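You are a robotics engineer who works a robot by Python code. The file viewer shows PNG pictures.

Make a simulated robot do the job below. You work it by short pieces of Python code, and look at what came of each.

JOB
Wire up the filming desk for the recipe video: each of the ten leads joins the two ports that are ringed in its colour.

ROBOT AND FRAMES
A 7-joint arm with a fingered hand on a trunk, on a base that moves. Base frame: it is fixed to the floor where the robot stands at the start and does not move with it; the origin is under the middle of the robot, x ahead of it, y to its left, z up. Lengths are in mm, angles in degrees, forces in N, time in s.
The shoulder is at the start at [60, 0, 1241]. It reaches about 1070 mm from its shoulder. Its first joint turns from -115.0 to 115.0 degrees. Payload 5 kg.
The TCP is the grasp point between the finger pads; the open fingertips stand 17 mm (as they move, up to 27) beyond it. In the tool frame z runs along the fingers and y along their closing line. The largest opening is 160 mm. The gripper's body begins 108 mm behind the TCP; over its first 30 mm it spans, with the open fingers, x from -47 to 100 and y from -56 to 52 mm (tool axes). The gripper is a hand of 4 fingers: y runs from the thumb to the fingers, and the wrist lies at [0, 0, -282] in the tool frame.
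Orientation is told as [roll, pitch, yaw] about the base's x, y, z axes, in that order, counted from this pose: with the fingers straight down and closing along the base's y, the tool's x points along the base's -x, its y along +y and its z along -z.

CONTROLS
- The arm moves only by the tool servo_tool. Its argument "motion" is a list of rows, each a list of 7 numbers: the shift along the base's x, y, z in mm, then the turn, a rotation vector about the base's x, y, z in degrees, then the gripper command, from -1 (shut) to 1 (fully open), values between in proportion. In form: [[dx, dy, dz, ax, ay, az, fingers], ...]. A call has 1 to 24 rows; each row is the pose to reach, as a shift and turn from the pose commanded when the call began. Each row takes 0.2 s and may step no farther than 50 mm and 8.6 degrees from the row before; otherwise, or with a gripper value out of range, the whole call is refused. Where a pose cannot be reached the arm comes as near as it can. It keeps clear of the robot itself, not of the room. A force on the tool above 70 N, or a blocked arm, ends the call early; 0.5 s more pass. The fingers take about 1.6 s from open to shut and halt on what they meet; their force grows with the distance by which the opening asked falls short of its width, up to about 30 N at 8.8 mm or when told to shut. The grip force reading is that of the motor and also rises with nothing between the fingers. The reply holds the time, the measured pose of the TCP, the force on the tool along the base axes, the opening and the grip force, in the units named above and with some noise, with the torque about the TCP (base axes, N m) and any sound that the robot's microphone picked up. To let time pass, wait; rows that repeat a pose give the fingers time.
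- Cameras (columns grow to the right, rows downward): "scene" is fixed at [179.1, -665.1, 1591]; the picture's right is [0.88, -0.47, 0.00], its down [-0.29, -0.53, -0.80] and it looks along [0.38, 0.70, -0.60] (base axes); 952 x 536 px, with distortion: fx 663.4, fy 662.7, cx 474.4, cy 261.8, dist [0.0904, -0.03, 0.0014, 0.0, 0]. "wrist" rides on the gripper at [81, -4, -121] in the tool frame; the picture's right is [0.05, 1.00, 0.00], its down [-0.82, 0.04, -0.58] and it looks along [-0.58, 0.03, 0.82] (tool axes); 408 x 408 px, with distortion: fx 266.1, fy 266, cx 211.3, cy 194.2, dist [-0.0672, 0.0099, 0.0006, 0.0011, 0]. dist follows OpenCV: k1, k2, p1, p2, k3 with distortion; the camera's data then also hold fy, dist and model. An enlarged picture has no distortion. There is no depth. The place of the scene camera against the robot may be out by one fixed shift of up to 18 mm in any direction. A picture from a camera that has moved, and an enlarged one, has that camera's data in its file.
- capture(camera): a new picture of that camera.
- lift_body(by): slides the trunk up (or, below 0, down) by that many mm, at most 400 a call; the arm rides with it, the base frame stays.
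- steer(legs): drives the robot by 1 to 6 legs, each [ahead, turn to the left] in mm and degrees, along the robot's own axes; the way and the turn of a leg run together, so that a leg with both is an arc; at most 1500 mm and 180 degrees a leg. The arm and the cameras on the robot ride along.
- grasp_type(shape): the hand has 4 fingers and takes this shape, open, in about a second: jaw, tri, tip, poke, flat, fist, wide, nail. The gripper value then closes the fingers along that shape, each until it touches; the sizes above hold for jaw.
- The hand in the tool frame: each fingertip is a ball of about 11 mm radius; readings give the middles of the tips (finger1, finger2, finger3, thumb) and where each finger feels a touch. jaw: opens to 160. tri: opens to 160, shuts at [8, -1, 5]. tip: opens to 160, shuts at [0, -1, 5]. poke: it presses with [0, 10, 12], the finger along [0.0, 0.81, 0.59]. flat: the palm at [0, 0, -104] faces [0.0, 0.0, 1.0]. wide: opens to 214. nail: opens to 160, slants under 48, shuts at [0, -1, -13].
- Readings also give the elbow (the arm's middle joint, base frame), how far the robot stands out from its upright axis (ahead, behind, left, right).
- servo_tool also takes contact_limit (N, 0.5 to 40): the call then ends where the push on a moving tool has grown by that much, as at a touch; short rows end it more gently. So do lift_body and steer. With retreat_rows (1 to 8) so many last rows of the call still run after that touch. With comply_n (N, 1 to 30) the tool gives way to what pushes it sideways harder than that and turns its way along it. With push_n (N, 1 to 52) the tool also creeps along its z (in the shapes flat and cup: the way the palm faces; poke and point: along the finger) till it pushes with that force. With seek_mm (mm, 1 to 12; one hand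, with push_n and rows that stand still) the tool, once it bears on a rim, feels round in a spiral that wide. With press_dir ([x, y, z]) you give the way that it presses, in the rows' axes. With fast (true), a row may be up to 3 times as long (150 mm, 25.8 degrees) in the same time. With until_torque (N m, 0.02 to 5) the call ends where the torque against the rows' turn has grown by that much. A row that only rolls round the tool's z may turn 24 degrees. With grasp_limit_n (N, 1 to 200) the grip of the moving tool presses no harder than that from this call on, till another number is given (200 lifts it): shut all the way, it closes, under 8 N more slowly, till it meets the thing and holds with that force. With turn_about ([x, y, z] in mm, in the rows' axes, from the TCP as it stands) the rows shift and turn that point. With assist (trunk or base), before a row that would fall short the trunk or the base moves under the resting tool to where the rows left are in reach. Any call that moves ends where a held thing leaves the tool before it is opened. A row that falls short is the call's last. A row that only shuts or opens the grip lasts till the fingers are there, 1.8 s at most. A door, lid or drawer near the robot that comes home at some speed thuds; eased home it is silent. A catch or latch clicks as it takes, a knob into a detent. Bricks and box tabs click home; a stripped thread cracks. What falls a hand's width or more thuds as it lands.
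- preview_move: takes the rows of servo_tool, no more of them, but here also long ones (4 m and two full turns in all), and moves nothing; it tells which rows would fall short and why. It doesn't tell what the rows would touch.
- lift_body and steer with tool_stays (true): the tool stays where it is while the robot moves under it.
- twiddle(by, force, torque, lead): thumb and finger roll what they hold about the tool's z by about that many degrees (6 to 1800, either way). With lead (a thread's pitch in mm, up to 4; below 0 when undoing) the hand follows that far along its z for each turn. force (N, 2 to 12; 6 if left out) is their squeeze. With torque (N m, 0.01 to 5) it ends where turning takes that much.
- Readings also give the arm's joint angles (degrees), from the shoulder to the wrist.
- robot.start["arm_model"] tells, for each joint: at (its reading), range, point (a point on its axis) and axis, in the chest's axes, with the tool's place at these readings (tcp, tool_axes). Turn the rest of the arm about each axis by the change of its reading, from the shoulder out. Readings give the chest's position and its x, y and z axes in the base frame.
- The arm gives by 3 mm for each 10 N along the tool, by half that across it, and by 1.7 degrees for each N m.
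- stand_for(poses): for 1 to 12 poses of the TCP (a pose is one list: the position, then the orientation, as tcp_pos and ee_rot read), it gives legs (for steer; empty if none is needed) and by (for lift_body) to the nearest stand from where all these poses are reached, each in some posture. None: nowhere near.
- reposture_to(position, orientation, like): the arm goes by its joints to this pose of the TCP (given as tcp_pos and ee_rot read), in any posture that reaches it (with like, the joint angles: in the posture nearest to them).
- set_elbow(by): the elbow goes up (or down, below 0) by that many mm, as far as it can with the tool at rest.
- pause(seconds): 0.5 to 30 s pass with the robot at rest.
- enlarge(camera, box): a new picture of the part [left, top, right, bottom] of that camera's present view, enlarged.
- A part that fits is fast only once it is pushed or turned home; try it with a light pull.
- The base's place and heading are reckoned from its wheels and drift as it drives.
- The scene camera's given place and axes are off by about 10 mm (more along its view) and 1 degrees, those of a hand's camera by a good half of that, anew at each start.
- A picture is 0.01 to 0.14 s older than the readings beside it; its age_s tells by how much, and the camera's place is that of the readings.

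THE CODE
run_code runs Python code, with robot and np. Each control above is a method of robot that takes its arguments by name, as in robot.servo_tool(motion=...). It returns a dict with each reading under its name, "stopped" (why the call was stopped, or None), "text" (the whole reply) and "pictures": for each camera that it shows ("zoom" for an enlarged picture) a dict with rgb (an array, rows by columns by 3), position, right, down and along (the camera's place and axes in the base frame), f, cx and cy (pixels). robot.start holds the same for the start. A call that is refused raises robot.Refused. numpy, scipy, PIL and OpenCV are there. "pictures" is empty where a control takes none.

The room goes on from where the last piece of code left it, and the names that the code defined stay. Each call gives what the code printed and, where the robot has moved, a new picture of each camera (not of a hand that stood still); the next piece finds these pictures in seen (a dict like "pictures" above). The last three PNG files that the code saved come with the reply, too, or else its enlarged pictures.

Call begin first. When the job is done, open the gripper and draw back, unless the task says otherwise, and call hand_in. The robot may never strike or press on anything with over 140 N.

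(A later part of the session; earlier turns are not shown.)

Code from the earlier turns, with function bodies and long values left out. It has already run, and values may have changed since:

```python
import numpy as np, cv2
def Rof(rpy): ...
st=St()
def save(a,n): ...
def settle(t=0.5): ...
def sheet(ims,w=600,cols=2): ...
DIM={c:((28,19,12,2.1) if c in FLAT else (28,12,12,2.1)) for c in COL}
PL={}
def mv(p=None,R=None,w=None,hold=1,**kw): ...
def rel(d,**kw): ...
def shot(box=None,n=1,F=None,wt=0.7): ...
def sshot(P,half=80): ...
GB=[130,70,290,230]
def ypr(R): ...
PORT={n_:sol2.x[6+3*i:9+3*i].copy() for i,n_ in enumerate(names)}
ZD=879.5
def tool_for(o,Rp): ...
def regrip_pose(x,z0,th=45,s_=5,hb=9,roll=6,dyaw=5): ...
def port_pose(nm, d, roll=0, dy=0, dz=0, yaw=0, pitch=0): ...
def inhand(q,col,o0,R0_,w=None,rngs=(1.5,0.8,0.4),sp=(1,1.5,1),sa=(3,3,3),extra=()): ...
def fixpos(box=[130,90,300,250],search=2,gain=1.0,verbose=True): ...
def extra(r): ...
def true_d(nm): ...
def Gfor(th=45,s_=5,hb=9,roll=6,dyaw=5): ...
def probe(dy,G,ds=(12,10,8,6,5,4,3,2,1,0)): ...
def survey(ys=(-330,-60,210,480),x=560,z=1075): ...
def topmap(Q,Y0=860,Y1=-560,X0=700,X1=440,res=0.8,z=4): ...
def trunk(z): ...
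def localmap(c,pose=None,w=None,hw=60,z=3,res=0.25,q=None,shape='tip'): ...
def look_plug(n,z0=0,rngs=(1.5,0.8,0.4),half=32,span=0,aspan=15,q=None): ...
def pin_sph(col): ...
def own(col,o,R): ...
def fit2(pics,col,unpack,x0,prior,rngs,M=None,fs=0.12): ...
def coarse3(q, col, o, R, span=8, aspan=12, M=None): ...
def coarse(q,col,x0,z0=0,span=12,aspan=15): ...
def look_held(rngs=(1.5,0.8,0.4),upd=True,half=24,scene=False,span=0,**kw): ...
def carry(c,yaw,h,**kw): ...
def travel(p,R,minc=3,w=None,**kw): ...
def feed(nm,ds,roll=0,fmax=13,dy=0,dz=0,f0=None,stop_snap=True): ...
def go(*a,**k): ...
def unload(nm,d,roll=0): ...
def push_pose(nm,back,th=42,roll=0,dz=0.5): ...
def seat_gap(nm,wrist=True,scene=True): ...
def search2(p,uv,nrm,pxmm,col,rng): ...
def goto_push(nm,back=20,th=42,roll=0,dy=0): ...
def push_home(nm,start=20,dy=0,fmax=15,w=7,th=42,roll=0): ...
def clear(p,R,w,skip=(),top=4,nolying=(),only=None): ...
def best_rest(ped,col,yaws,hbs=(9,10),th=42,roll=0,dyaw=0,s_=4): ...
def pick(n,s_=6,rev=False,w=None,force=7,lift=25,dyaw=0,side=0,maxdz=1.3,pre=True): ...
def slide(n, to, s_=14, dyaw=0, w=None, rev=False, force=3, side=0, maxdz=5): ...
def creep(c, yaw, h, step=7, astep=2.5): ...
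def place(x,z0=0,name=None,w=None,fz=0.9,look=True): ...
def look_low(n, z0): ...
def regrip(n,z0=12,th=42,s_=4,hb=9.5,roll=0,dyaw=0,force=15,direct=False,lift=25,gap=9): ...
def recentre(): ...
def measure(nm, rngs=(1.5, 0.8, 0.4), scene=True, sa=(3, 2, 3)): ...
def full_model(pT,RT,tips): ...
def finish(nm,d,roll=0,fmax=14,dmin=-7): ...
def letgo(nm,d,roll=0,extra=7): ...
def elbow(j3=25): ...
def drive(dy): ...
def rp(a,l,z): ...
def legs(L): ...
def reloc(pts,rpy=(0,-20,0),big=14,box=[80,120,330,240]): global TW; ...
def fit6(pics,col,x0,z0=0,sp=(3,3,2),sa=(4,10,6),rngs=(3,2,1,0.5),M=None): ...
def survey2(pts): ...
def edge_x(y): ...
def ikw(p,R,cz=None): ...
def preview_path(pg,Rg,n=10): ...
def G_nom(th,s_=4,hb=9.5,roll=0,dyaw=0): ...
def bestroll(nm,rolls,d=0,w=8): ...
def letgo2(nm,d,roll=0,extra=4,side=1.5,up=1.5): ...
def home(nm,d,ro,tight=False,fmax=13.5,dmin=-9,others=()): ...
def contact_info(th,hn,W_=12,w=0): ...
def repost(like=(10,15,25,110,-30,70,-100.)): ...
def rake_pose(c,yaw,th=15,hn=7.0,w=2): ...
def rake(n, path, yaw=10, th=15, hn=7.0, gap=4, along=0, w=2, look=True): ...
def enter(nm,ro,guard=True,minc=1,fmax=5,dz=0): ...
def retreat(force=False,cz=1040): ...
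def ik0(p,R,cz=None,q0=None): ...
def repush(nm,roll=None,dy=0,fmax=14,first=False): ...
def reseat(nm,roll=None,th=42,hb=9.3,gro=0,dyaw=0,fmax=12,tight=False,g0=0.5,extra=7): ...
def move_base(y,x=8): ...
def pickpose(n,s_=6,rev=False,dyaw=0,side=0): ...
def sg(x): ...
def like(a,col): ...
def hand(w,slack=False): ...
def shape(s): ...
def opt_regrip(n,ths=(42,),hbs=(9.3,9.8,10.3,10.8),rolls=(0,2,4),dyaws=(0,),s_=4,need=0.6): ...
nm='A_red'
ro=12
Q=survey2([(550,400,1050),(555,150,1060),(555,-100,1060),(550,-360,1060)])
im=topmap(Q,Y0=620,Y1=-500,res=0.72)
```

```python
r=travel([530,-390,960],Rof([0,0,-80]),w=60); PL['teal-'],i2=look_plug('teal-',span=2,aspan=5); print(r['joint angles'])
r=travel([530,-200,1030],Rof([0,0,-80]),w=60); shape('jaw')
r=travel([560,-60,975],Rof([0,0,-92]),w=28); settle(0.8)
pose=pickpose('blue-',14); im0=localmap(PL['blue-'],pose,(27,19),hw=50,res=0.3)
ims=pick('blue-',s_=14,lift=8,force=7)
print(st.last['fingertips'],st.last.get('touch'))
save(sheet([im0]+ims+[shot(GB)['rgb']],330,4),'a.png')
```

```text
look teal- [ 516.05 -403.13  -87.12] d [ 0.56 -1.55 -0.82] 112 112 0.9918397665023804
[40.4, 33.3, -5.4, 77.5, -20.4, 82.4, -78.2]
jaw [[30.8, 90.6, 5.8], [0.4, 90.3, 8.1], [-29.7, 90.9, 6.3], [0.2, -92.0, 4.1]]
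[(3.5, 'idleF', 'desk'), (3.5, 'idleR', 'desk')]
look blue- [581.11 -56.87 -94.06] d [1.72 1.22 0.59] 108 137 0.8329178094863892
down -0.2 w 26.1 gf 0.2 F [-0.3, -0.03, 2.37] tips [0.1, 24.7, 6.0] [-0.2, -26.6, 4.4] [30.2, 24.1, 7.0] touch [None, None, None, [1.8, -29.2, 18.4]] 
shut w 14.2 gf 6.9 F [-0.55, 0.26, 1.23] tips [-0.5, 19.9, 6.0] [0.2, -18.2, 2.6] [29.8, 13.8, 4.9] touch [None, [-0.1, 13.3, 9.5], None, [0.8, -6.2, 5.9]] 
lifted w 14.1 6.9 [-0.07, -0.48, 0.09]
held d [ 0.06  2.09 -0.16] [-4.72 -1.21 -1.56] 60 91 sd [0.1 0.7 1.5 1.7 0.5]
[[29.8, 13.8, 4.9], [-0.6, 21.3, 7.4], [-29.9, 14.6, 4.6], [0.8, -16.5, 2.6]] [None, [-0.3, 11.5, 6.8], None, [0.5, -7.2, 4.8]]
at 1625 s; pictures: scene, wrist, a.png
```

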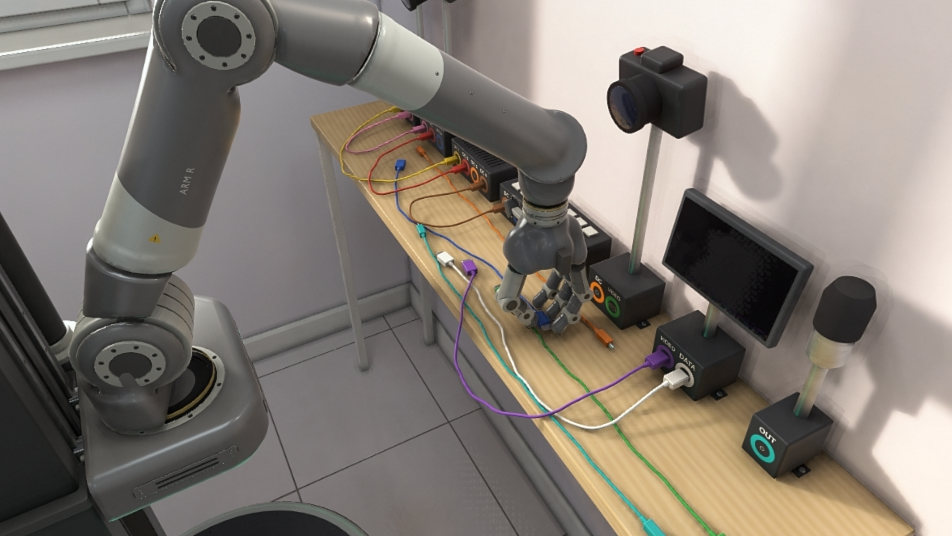

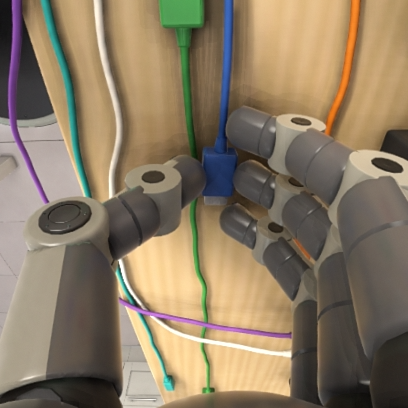

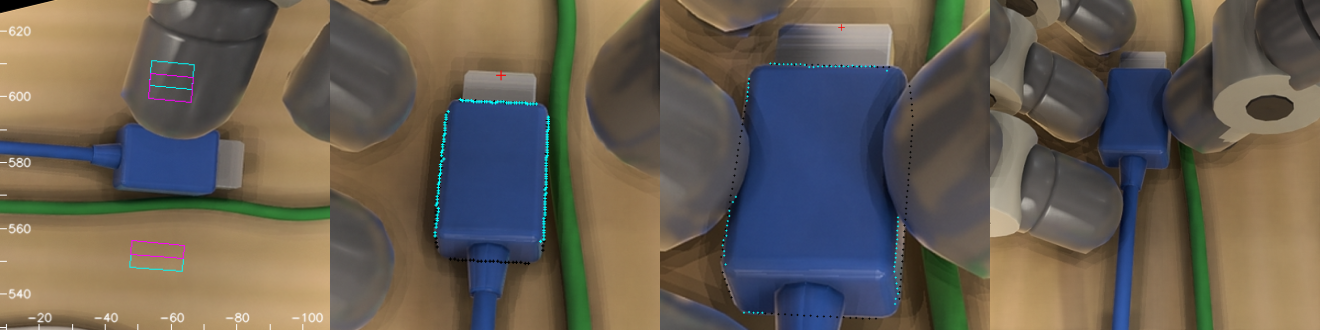

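```python
ims=[]
for c,h in (([592,-110],32),([594,-170],48),([604,-240],50),([610,-310],48)):
    r=creep(c,-90,h); ims.append(sshot([570,360,ZD],95)['rgb'])
    if r['finger_force']<3: break
ims+=look_held(span=2)['im']
save(sheet(ims,450,3),'a.png')
```

```text
creep [592, -110] w 14.1 7.0 [-0.2, -0.6, 0.4]
creep [594, -170] w 14.1 7.5 [0.1, -0.7, 0.2]
creep [604, -240] w 14.1 7.0 [0.1, 0.1, -0.5]
creep [610, -310] w 14.1 7.1 [0.0, 0.8, -0.2]
held d [0.07 0.04 0.01] [-0.28  0.53  0.89] 57 88 sd [0.2 0.8 1.3 1.5 0.5]
at 1635 s; pictures: scene, wrist, a.png
```

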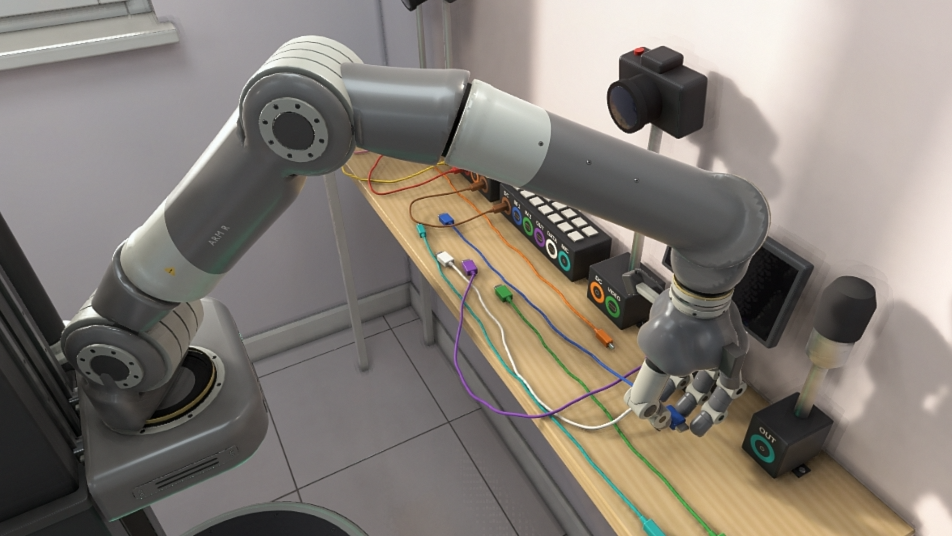

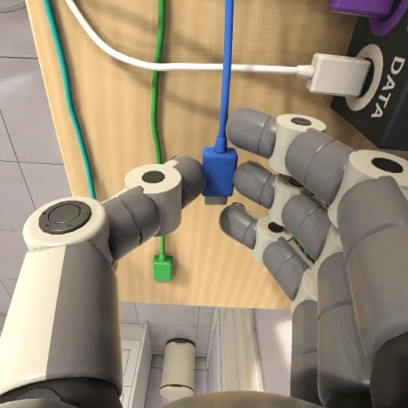

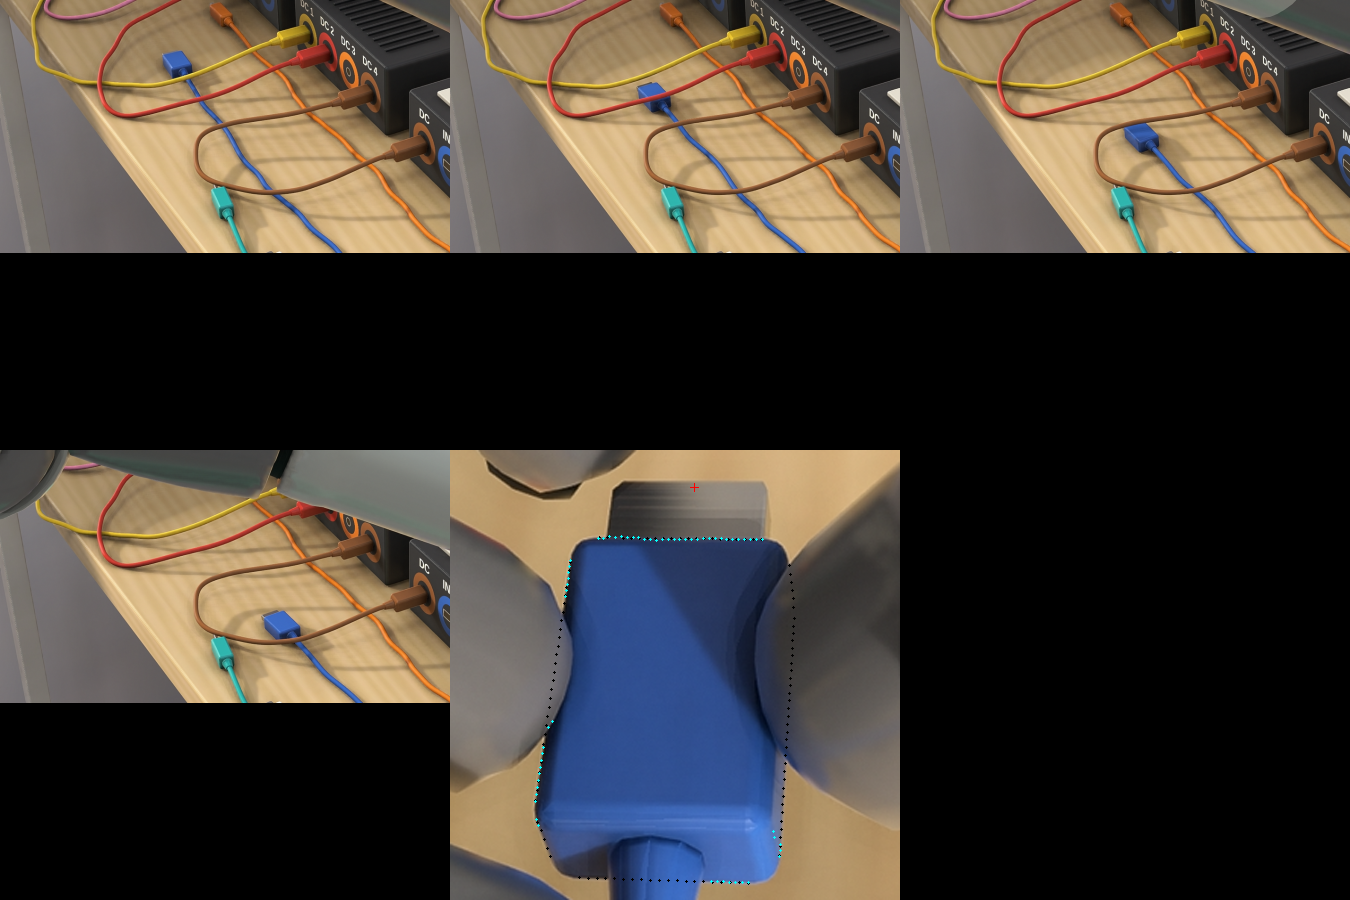

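```python
r=creep([608,-355],-90,44); ims=[sshot([570,200,ZD],70)['rgb']]
r=creep([598,-405],-92,40); ims.append(sshot([570,200,ZD],70)['rgb'])
x=PL['teal-']
r=creep([x[0]-8,x[1]-16],-100,32); r=creep([x[0],x[1]],-98,28); print(r['joint angles'])
ims+=place([x[0],x[1],-98],12,w=27)
r=settle(1.0); x2,i_=look_plug('blue-',12,span=2,aspan=6)
save(sheet(ims+[i_['im']],400,3),'a.png')
```

```text
creep [608, -355] w 14.1 7.1 [-1.1, 0.5, -0.7]
creep [598, -405] w 14.1 7.3 [0.0, 0.0, -0.1]
creep [np.float64(508.04907408086274), np.float64(-419.1336099027935)] w 14.1 7.0 [0.2, 0.5, 0.2]
creep [np.float64(516.0490740808627), np.float64(-403.1336099027935)] w 14.1 6.9 [-0.6, 0.1, 0.1]
[41.9, 34.7, -5.7, 81.0, -18.0, 76.3, -60.7]
held d [-0.18 -0.16  0.25] [-0.09 -0.07 -0.35] 64 90 sd [0.2 0.8 1.3 1.5 0.5]
set down at -0.6 [0.12, 0.85, 2.26]
look blue- [ 515.79 -403.55  -97.46] d [-0.26 -0.42  0.54] 120 137 0.9443178176879883
look blue- [ 515.76 -403.54  -97.55] d [-0.03  0.01 -0.08] 116 137 0.9468163251876831
at 1653 s; pictures: scene, wrist, a.png
```

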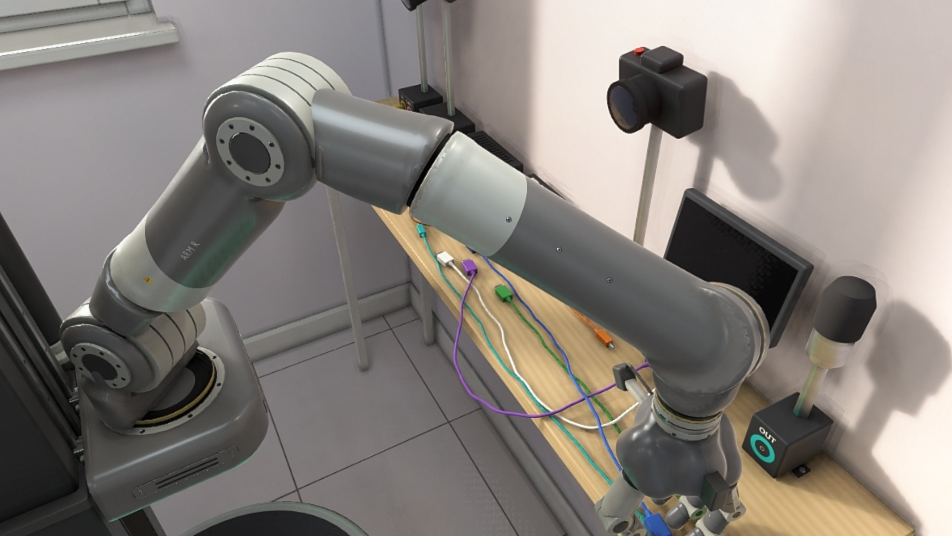

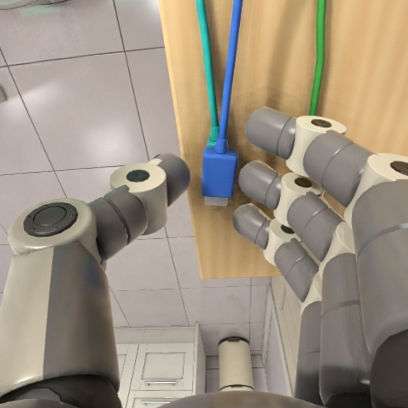

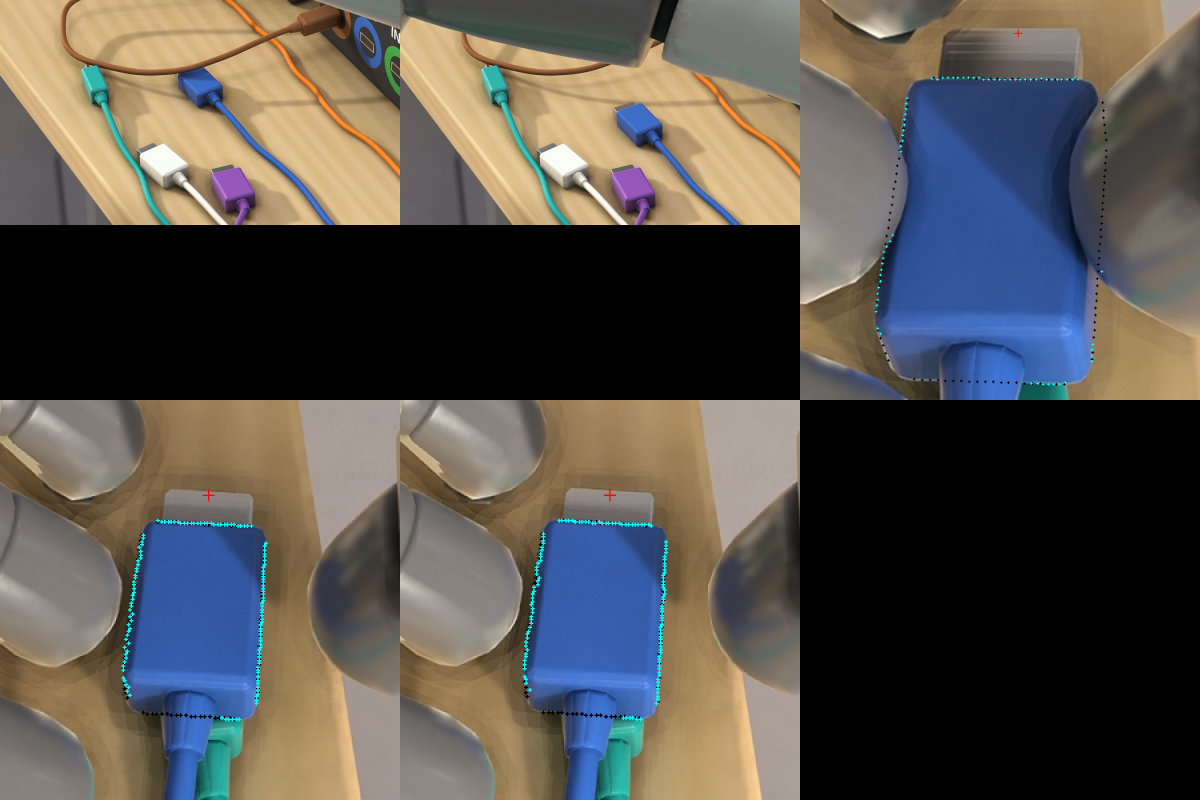

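```python
PL['blue-']=x2
r=rel([0,0,25],step=6); r=travel([505,-390,1030],Rof([0,0,-90]),w=60); shape('tip')
def port_opts(nm,ths=(38,42,46,50),rolls=(0,3,6,9),dyaws=(0,4,8),hb=9.5,d=0,proll=0,top=6):
    out=[]; G0=st.G; st.slack=True; W_=DIM[nm[2:]][1]
    for th in ths:
        for ro in rolls:
            for dy_ in dyaws:
                st.G=G_nom(th,4,hb,ro,dy_); c=clear(*tool_for(*port_pose(nm,d,proll)),W_-3,top=2); out.append((c[0][0],th,ro,dy_,c))
    st.G=G0; st.slack=False; out.sort(key=lambda t:-t[0])
    for o_ in out[:top]: print(o_[1:])
    return out
o_=port_opts('A_blue',top=8); print([(t[0],t[4][0][1:]) for t in o_ if t[1:4] in((42,3,0),(42,3,4),(46,3,4),(46,6,4),(42,6,4))])
```

```text
tip [[30.7, 124.7, -15.4], [0.5, 89.7, 5.4], [-30.2, 124.3, -15.0], [-0.7, -92.5, 3.3]]
(38, 9, 8, [(1.1, 'finger', 'plug_A_red'), (4.7, 'nails', 'plug_A_red')])
(42, 9, 8, [(1.0, 'finger', 'plug_A_red'), (4.6, 'nails', 'plug_A_red')])
(46, 9, 8, [(0.9, 'finger', 'plug_A_red'), (4.5, 'finger', 'boot_A_red')])
(50, 9, 8, [(0.8, 'finger', 'plug_A_red'), (4.2, 'finger', 'boot_A_red')])
(42, 9, 4, [(0.3, 'finger', 'plug_A_red'), (1.8, 'idleFs', 'A')])
(46, 9, 4, [(0.1, 'finger', 'plug_A_red'), (3.9, 'idleFs', 'A')])
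(38, 6, 8, [(0.0, 'finger', 'plug_A_red'), (3.6, 'finger', 'boot_A_red')])
(42, 6, 8, [(-0.0, 'finger', 'plug_A_red'), (3.4, 'finger', 'boot_A_red')])
[(-0.9, ('finger', 'plug_A_red')), (-1.1, ('finger', 'plug_A_red')), (-2.1, ('finger', 'plug_A_red')), (-2.2, ('finger', 'plug_A_red')), (-7.1, ('idleFs', 'A'))]
at 1657 s; pictures: scene, wrist
```

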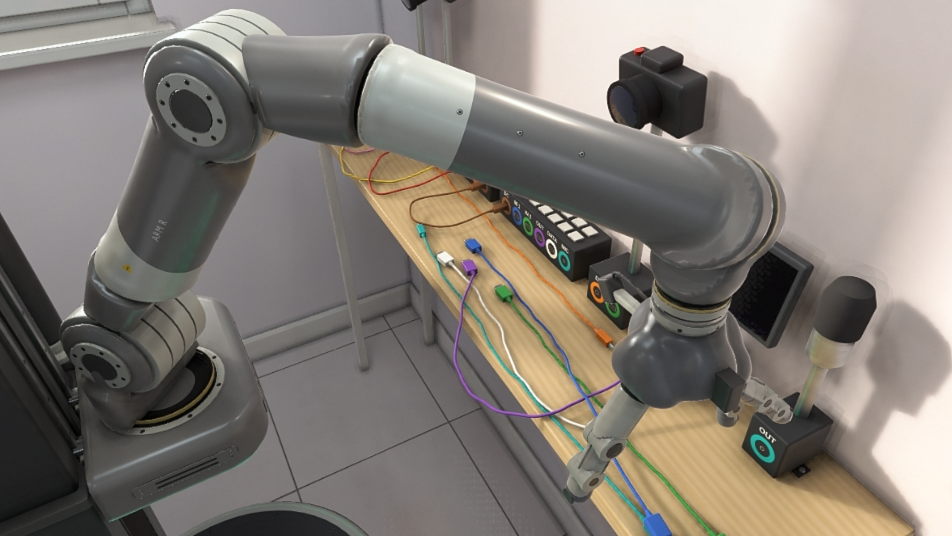

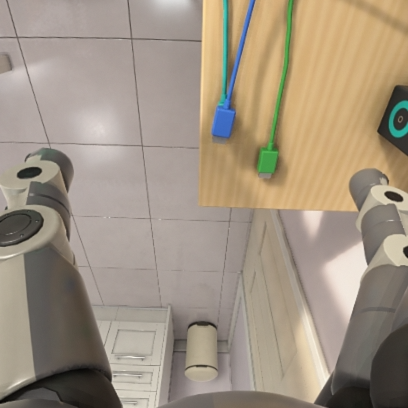

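```python
kw=dict(th=43,s_=4,hb=9.8,roll=6,dyaw=6)
trunk(960)
pg,Rg=regrip_pose(PL['blue-'],12,**kw); print(ik0(pg,Rg)); r=travel(pg+[0,0,70],Rg,w=28); print(r['joint angles'])
ims=regrip('blue-',12,force=15,direct=False,lift=35,**kw)
print(st.last['grip_width'],st.last['finger_force'],st.last['joint angles'],st.last.get('touch'))
G0=G_nom(43,4,9.8,6,6); print(ypr(G0[1].T@st.G[1]))
save(sheet(ims,400,3),'a.png')
```

```text
([26, 16, -4, 110, -70, 46, 7], np.float64(0.0))
[21.3, 12.1, -9.9, 105.9, -61.8, 52.0, -8.0]
[(6.6, 'idleRs', 'desk'), (8.0, 'thumb', 'teal-'), (11.7, 'thumb', 'teal-boot')]
look blue- [ 516.36 -403.98  -97.76] d [ 0.59 -0.44 -0.22] 111 122 0.9437528252601624
low blue- [ 0.11 -0.13  0.07  4.92  0.64 -0.17] 45 99
at plug [-0.32, 0.18, -0.29] None [20.7, 15.2, -11.6, 113.7, -68.3, 39.2, 5.2]
low blue- [ 0.09 -0.45  0.14 -4.71  0.09  0.13] 60 106
shut w 16.0 gf 14.7 F [0.1, 0.3, -0.46] tips [-0.1, 15.1, 7.3] [0.2, -21.9, 3.6] [29.1, 96.6, 3.5] touch [None, [0.3, 7.3, 3.5], None, [0.5, -11.4, 5.6]] 
held d [0.32 0.11 0.54] [ 1.53  0.46 -0.4 ] 48 58 sd [0.3 0.3 0.8 0.4 1.1]
16.0 15.4 [21.5, 12.5, -10.7, 111.2, -64.3, 42.9, -2.7] [None, [-0.6, 7.5, 3.1], None, [-0.2, -11.6, 4.9]]
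[ 1.65  0.82 -5.27]
at 1672 s; pictures: scene, wrist, a.png
```

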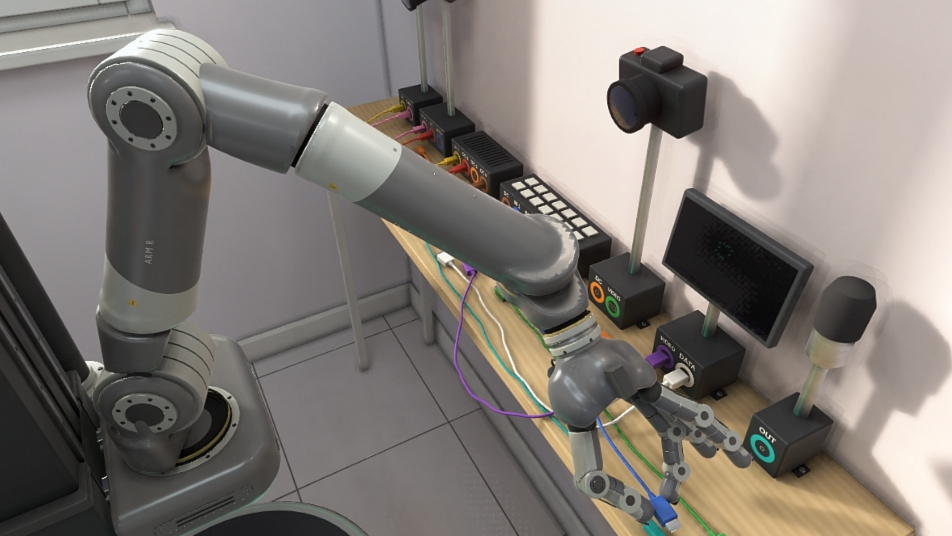

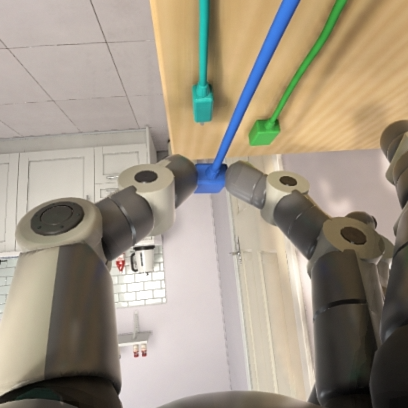

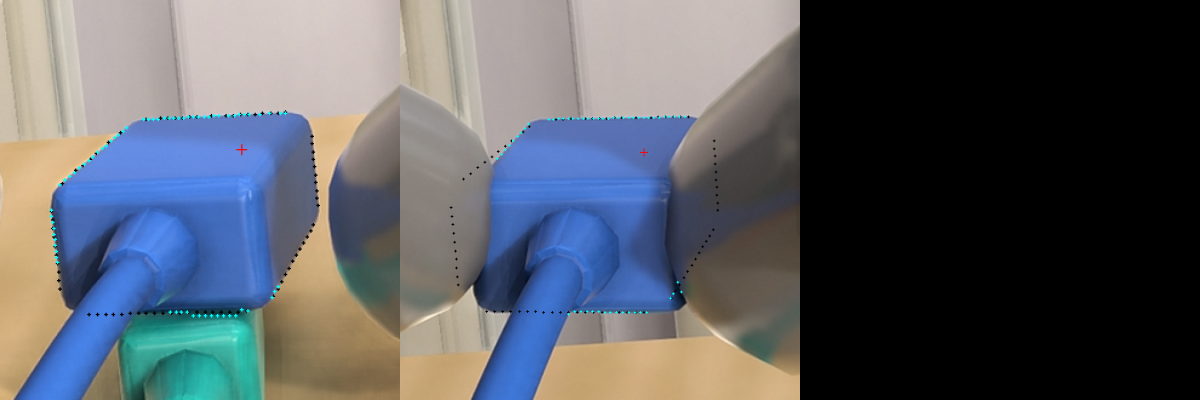

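```python
ims=[]
for c,yw,h in (([540,-370],-70,110),([565,-260],-50,180),([600,-130],-28,220),([625,20],-8,230),([630,160],5,210),([625,300],10,160)):
    r=carry(c,yw,h,step=16,astep=4,guard=False); print(r['joint angles'],r['grip_width'],r['finger_force']); ims.append(sshot([580,120,ZD+30],120)['rgb'])
save(sheet(ims[2:],500,2),'a.png')
```

```text
[29.0, 1.8, -7.1, 115.4, -37.4, 26.7, -46.1] 16.6 15.0
[21.7, -8.6, -7.9, 115.7, -15.8, 33.7, -81.2] 16.6 14.3
[9.4, -12.8, -10.6, 113.3, -3.8, 41.9, -104.9] 16.4 15.1
[1.4, -12.0, -6.2, 111.4, 4.3, 45.8, -117.8] 16.1 15.1
[-6.1, -9.0, 0.2, 111.7, 7.2, 41.4, -117.4] 16.1 14.8
[-11.3, -2.1, 11.9, 112.1, -1.7, 30.4, -96.1] 15.9 15.1
at 1686 s; pictures: scene, wrist, a.png
```

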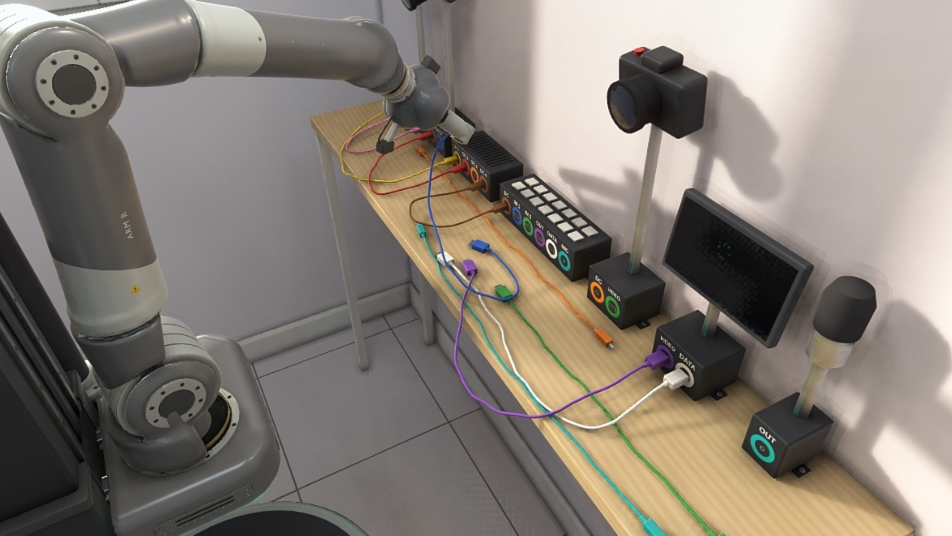

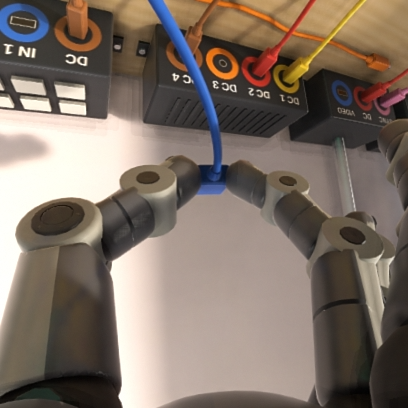

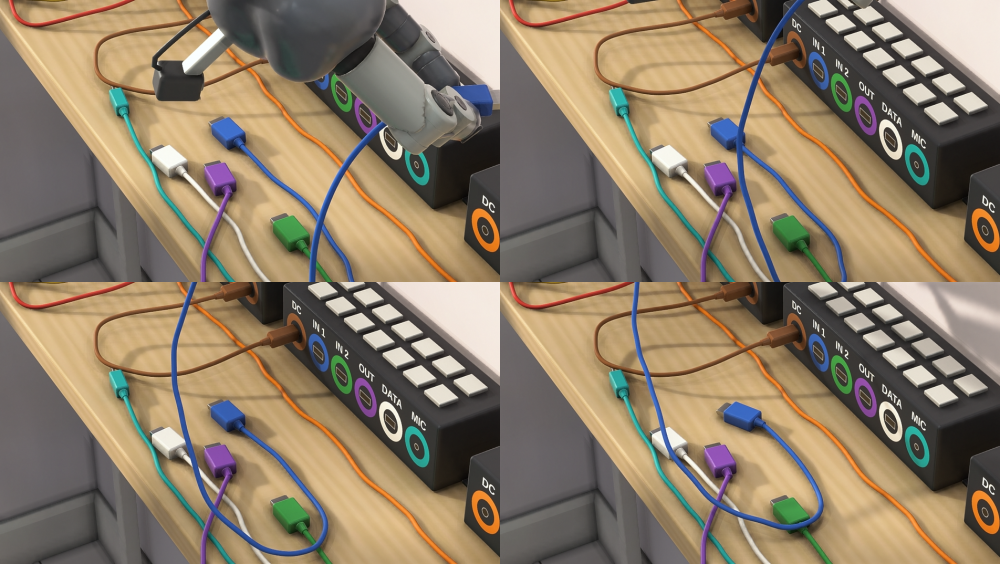

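```python
ims=[]
for c,yw,h in (([620,360],8,150),([615,420],5,130),([612,470],2,105),([612,506],0,66)):
    r=carry(c,yw,h,step=10,astep=4,guard=False); print(r['joint angles'],r['grip_width'],r['finger_force']); ims.append(sshot([580,170,ZD+10],90)['rgb'])
save(sheet(ims,500,2),'a.png')
```

```text
[-15.6, 1.9, 16.6, 109.6, -20.6, 29.2, -70.9] 15.1 14.8
[-24.2, 8.0, 16.8, 105.4, -40.5, 32.5, -47.6] 15.1 15.1
[-33.0, 14.5, 14.5, 101.1, -54.6, 37.0, -31.3] 15.5 15.0
[-38.9, 20.7, 12.0, 98.2, -62.1, 38.1, -20.6] 15.5 14.9
at 1693 s; pictures: scene, wrist, a.png
```

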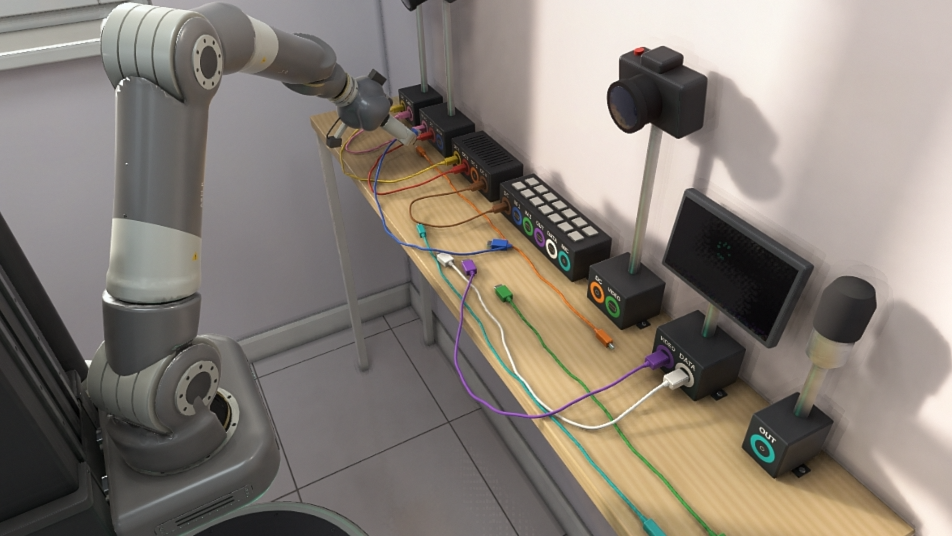

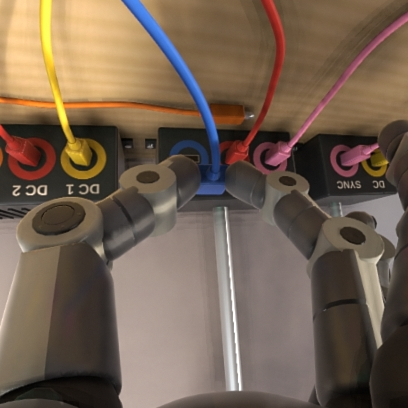

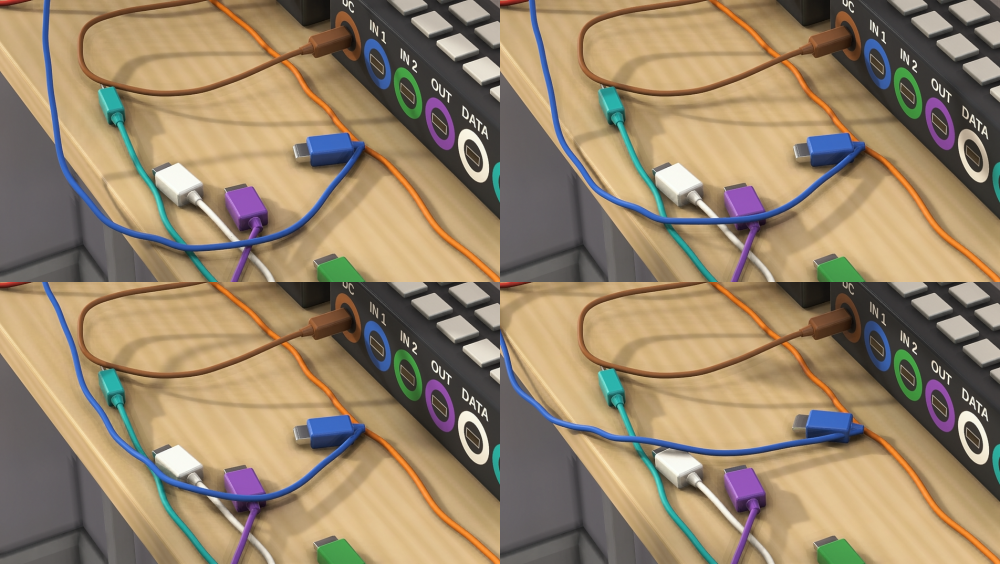

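```python
nm='A_blue'; PL['blue+']=np.array([615,150,150.])
ims=measure(nm,rngs=(2,1,0.5))
r=travel(*tool_for(*port_pose(nm,26,0,dz=24)),step=10,guard=False); ims+=measure(nm)
print(ypr(G_nom(43,4,9.8,0,0)[1].T@st.G[1]))
for d_ in (0,3,6): print(d_,clear(*tool_for(*port_pose(nm,d_,0)),16,top=4))
save(sheet(ims,330,4),'a.png')
```

```text
fix [-0.35  0.13 -0.35] [0.12 0.06 0.12] [('A_pink', np.float64(0.5)), ('A_blue', np.float64(0.52))]
scene [-0.65 -1.    0.23] 4
measure [-0.22 -0.25  0.75  2.03 -0.    4.46] [(40, 48), (34, 37)] 63 sd [0.1 0.4 0.3 0.8 0.7 1.5]
fix [ 0.18 -0.3  -0.54] [-0.08 -0.03 -0.1 ] [('A_pink', np.float64(0.34)), ('A_red', np.float64(0.31)), ('A_blue', np.float64(0.33))]
scene [-0.79 -0.18  0.39] 5
measure [-0.06  0.02  0.03  0.54  0.1   1.77] [(38, 47), (37, 40)] 69 sd [0.1 0.4 0.1 0.8 0.4 1.1]
[-1.68  0.05 -5.08]
0 [(-2.4, 'finger', 'plug_A_red'), (-0.1, 'finger', 'boot_A_red'), (3.0, 'idleFs', 'A'), (5.2, 'nails', 'plug_A_red')]
3 [(-0.6, 'finger', 'plug_A_red'), (-0.1, 'finger', 'boot_A_red'), (5.3, 'nails', 'plug_A_red'), (6.0, 'idleFs', 'A')]
6 [(-0.1, 'finger', 'boot_A_red'), (1.6, 'finger', 'plug_A_red'), (5.3, 'nails', 'plug_A_red'), (8.3, 'nails', 'boot_A_red')]
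at 1694 s; pictures: scene, wrist, a.png
```

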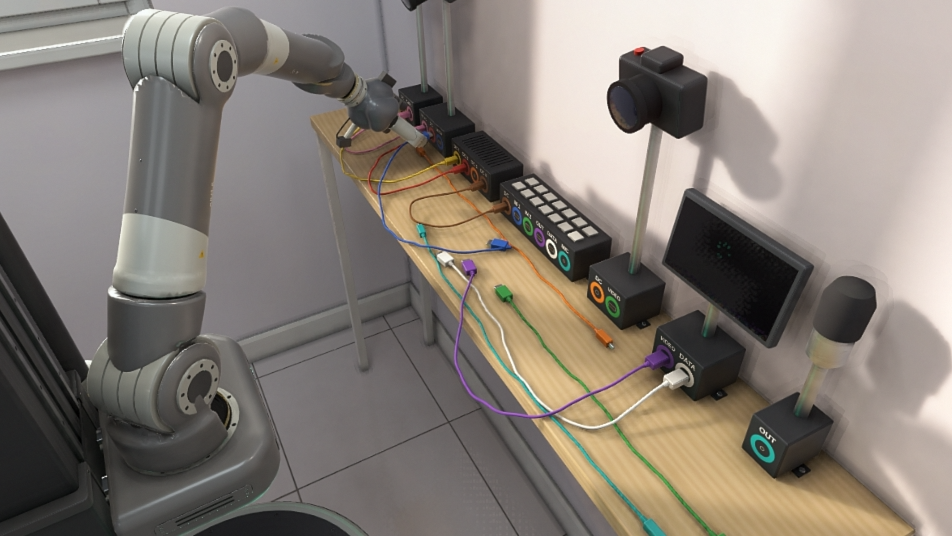

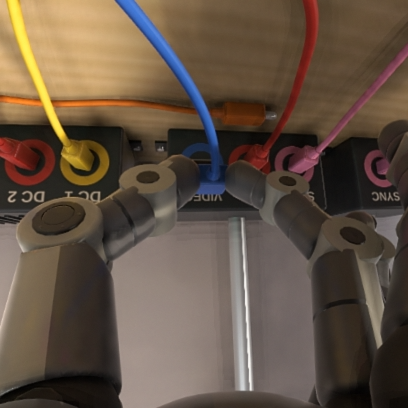

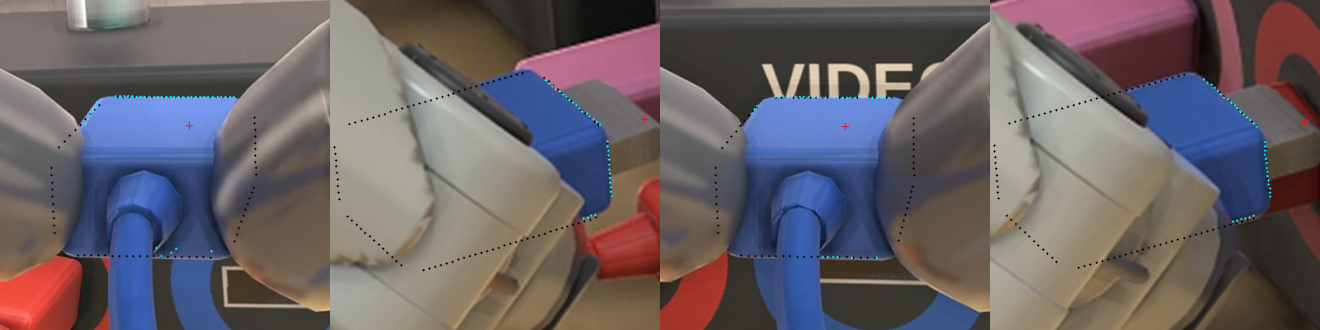

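```python
ro=0; d=enter(nm,ro,guard=False,minc=-0.8,fmax=6); print(st.last.get('touch'))
```

```text
fix [-0.71 -0.78  1.53] [ 0.15 -0.23 -0.19] [('A_blue', np.float64(0.36))]
scene [-0.34 -0.47 -0.06] 5
measure [-0.01 -0.37 -0.24  0.43 -0.56  1.07] [(34, 45), (40, 44)] 74 sd [0.1 0.4 0.5 0.7 1.3 1. ]
[-40.3, 28.4, 10.5, 91.7, -68.1, 44.0, -16.2]
9.5 [-0.1 -0.2  0.4] w 15.5 gf 15.7 idle False False [94.0, 3.8]
8.0 [-1.  -0.1 -0.3] w 15.5 gf 14.7 idle False False [94.0, 3.8]
6.5 [-1.8  0.2 -0.1] w 15.6 gf 15.1 idle False False [94.0, 3.8]
5.0 [-4.5 -0.5  0.2] w 15.6 gf 15.2 idle False False [94.0, 3.8]
[None, [-0.8, 8.1, 4.9], None, [0.1, -11.2, 3.9]]
at 1700 s; pictures: scene, wrist, a.png
```

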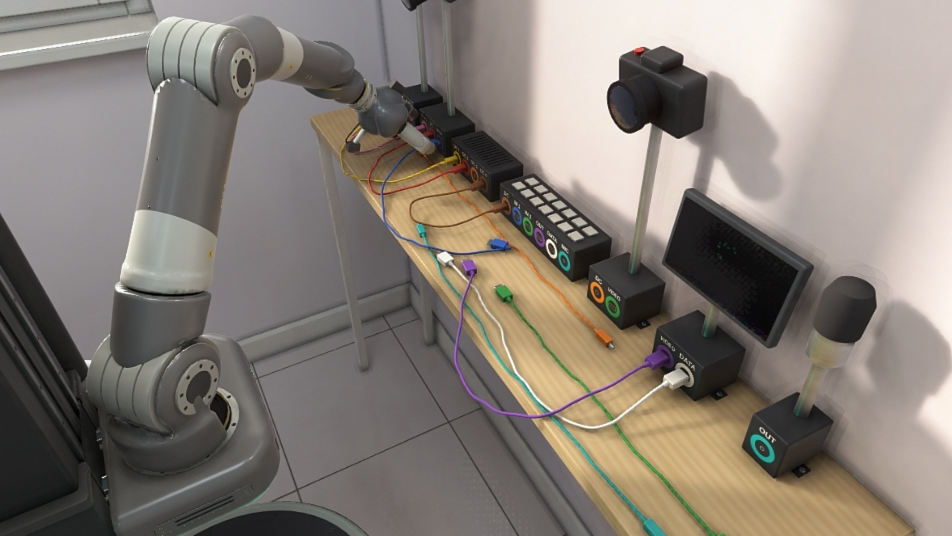

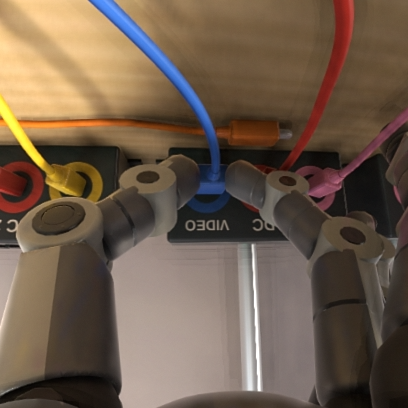

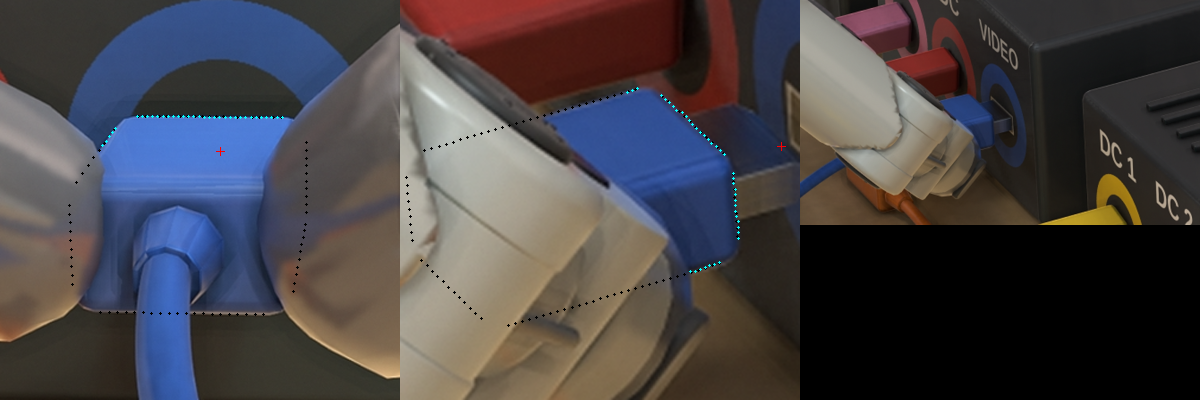

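```python
def feed2(nm,d,ro,dmin=-9,fmax=13.5,side=2.5):
    st.heard=None; log=[]
    while d>dmin:
        d-=1; r=mv(*tool_for(*port_pose(nm,d,roll=ro)),hold=3,step=5); F=np.array(r.get('mean force',r['wrist_force'])); t=r.get('touch') or [None]*4
        log.append('%g:%.0f/%.1f/%.1f%s%s'%(d,*F,'I' if t[0] or t[2] else '','S' if 'heard' in r else ''))
        if r['stopped'] or np.linalg.norm(F)>fmax or np.linalg.norm(F[1:])>side: break
    print('feed',' '.join(log),'w',r['grip_width'],r['finger_force'],st.heard,t); return d
d=feed2(nm,5,ro)
save(sheet([sshot(PORT[nm]+[-10,15,0],18)['rgb'],shot(GB)['rgb']],600,2),'a.png')
```

```text
HEARD snap
feed 4:-6/-0.9/-0.1 3:-6/-0.6/0.3 2:-7/-0.5/0.3 1:-8/-0.7/0.7 0:-9/-1.8/1.0 -1:-10/-1.2/0.3 -2:-11/-1.2/1.0 -3:-12/-1.6/1.5 -4:-11/-2.6/1.8IS w 16.0 15.1 snap [None, [-0.3, 11.8, 5.5], [-38.6, 93.8, 11.4], [0.5, -10.4, 4.1]]
at 1708 s; pictures: scene, wrist, a.png
```

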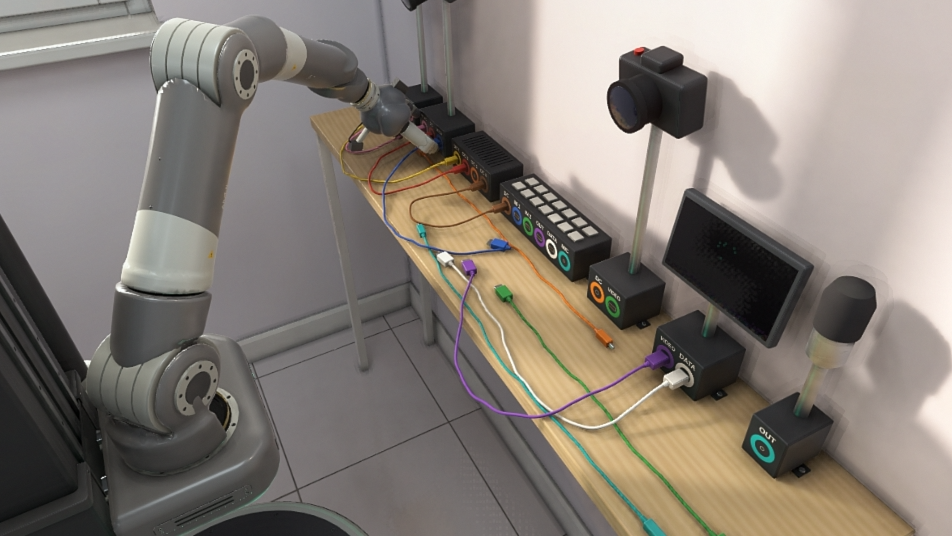

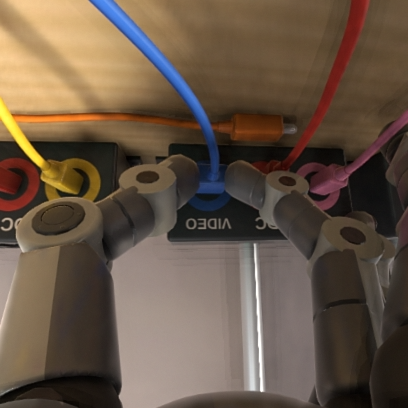

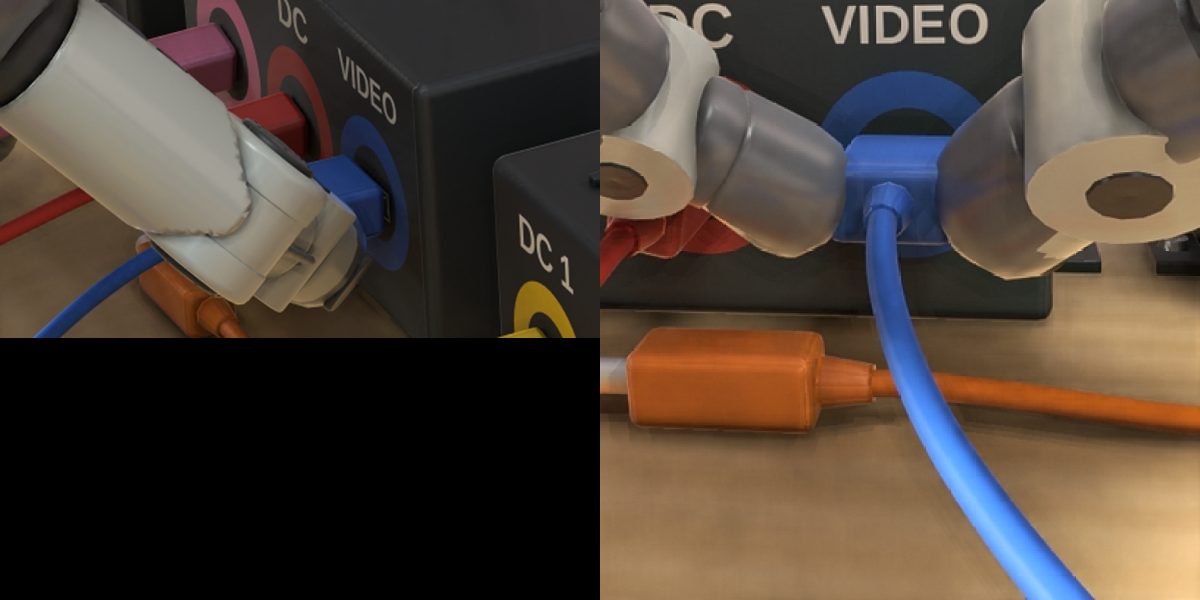

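```python
letgo2(nm,d,ro,extra=3,side=-1.5); r=rel([-8,0,18],step=8)
x,ims=seat_gap(nm)
ims=repush(nm,4,dy=-1)
ims+=seat_gap('A_red')[1]; x,_=seat_gap('A_pink')
save(sheet(ims,330,4),'a.png')
```

```text
unloaded at 0.7 [-1.74, 0.19, 0.72]
open [-0.46, -0.92, 1.28] [None, [1.2, 28.9, 6.1], None, [0.5, -10.5, 2.5]] 22.1
gap A_blue [ 1.49  0.28  0.29  1.    0.88 -0.31] 183 225
[(1.7, 'finger', 'boot_A_red'), (4.4, 'finger', 'plug_A_red'), (6.8, 'nails', 'orange+')]
fix [ 0.25 -0.38  0.19] [-0.02 -0.24 -0.07] [('A_pink', np.float64(0.46)), ('A_red', np.float64(0.72)), ('A_blue', np.float64(0.56))]
at push w 18.5 gf 0.0 F [-0.09, 0.06, -0.31] tips [0.5, 18.4, 6.0] [0.0, -22.1, 3.3] [30.1, 124.9, -14.8] touch None 
push 14:-1/-0/0 w3 12:-2/0/0 w3 11:-3/0/-0 w3 10:-4/-0/-0 w3 9:-7/0/-0 w3 8:-8/0/-0 w3 7:-8/0/-0 w3 6:-8/-0/0 w3 5:-10/-1/-0 w4 4:-12/-1/-0 w4 3:-14/-2/0 w4 2:-17/-2/0 w4
gap A_blue [0.9  0.11 0.43 0.64 0.16 0.02] 186 224
gap A_red [ 0.43  0.27 -0.1  11.88 -2.66 -1.26] 155 170
gap A_pink [ 1.27 -0.42  0.37 14.65 -0.35  0.25] 168 182
at 1740 s; pictures: scene, wrist, a.png
```

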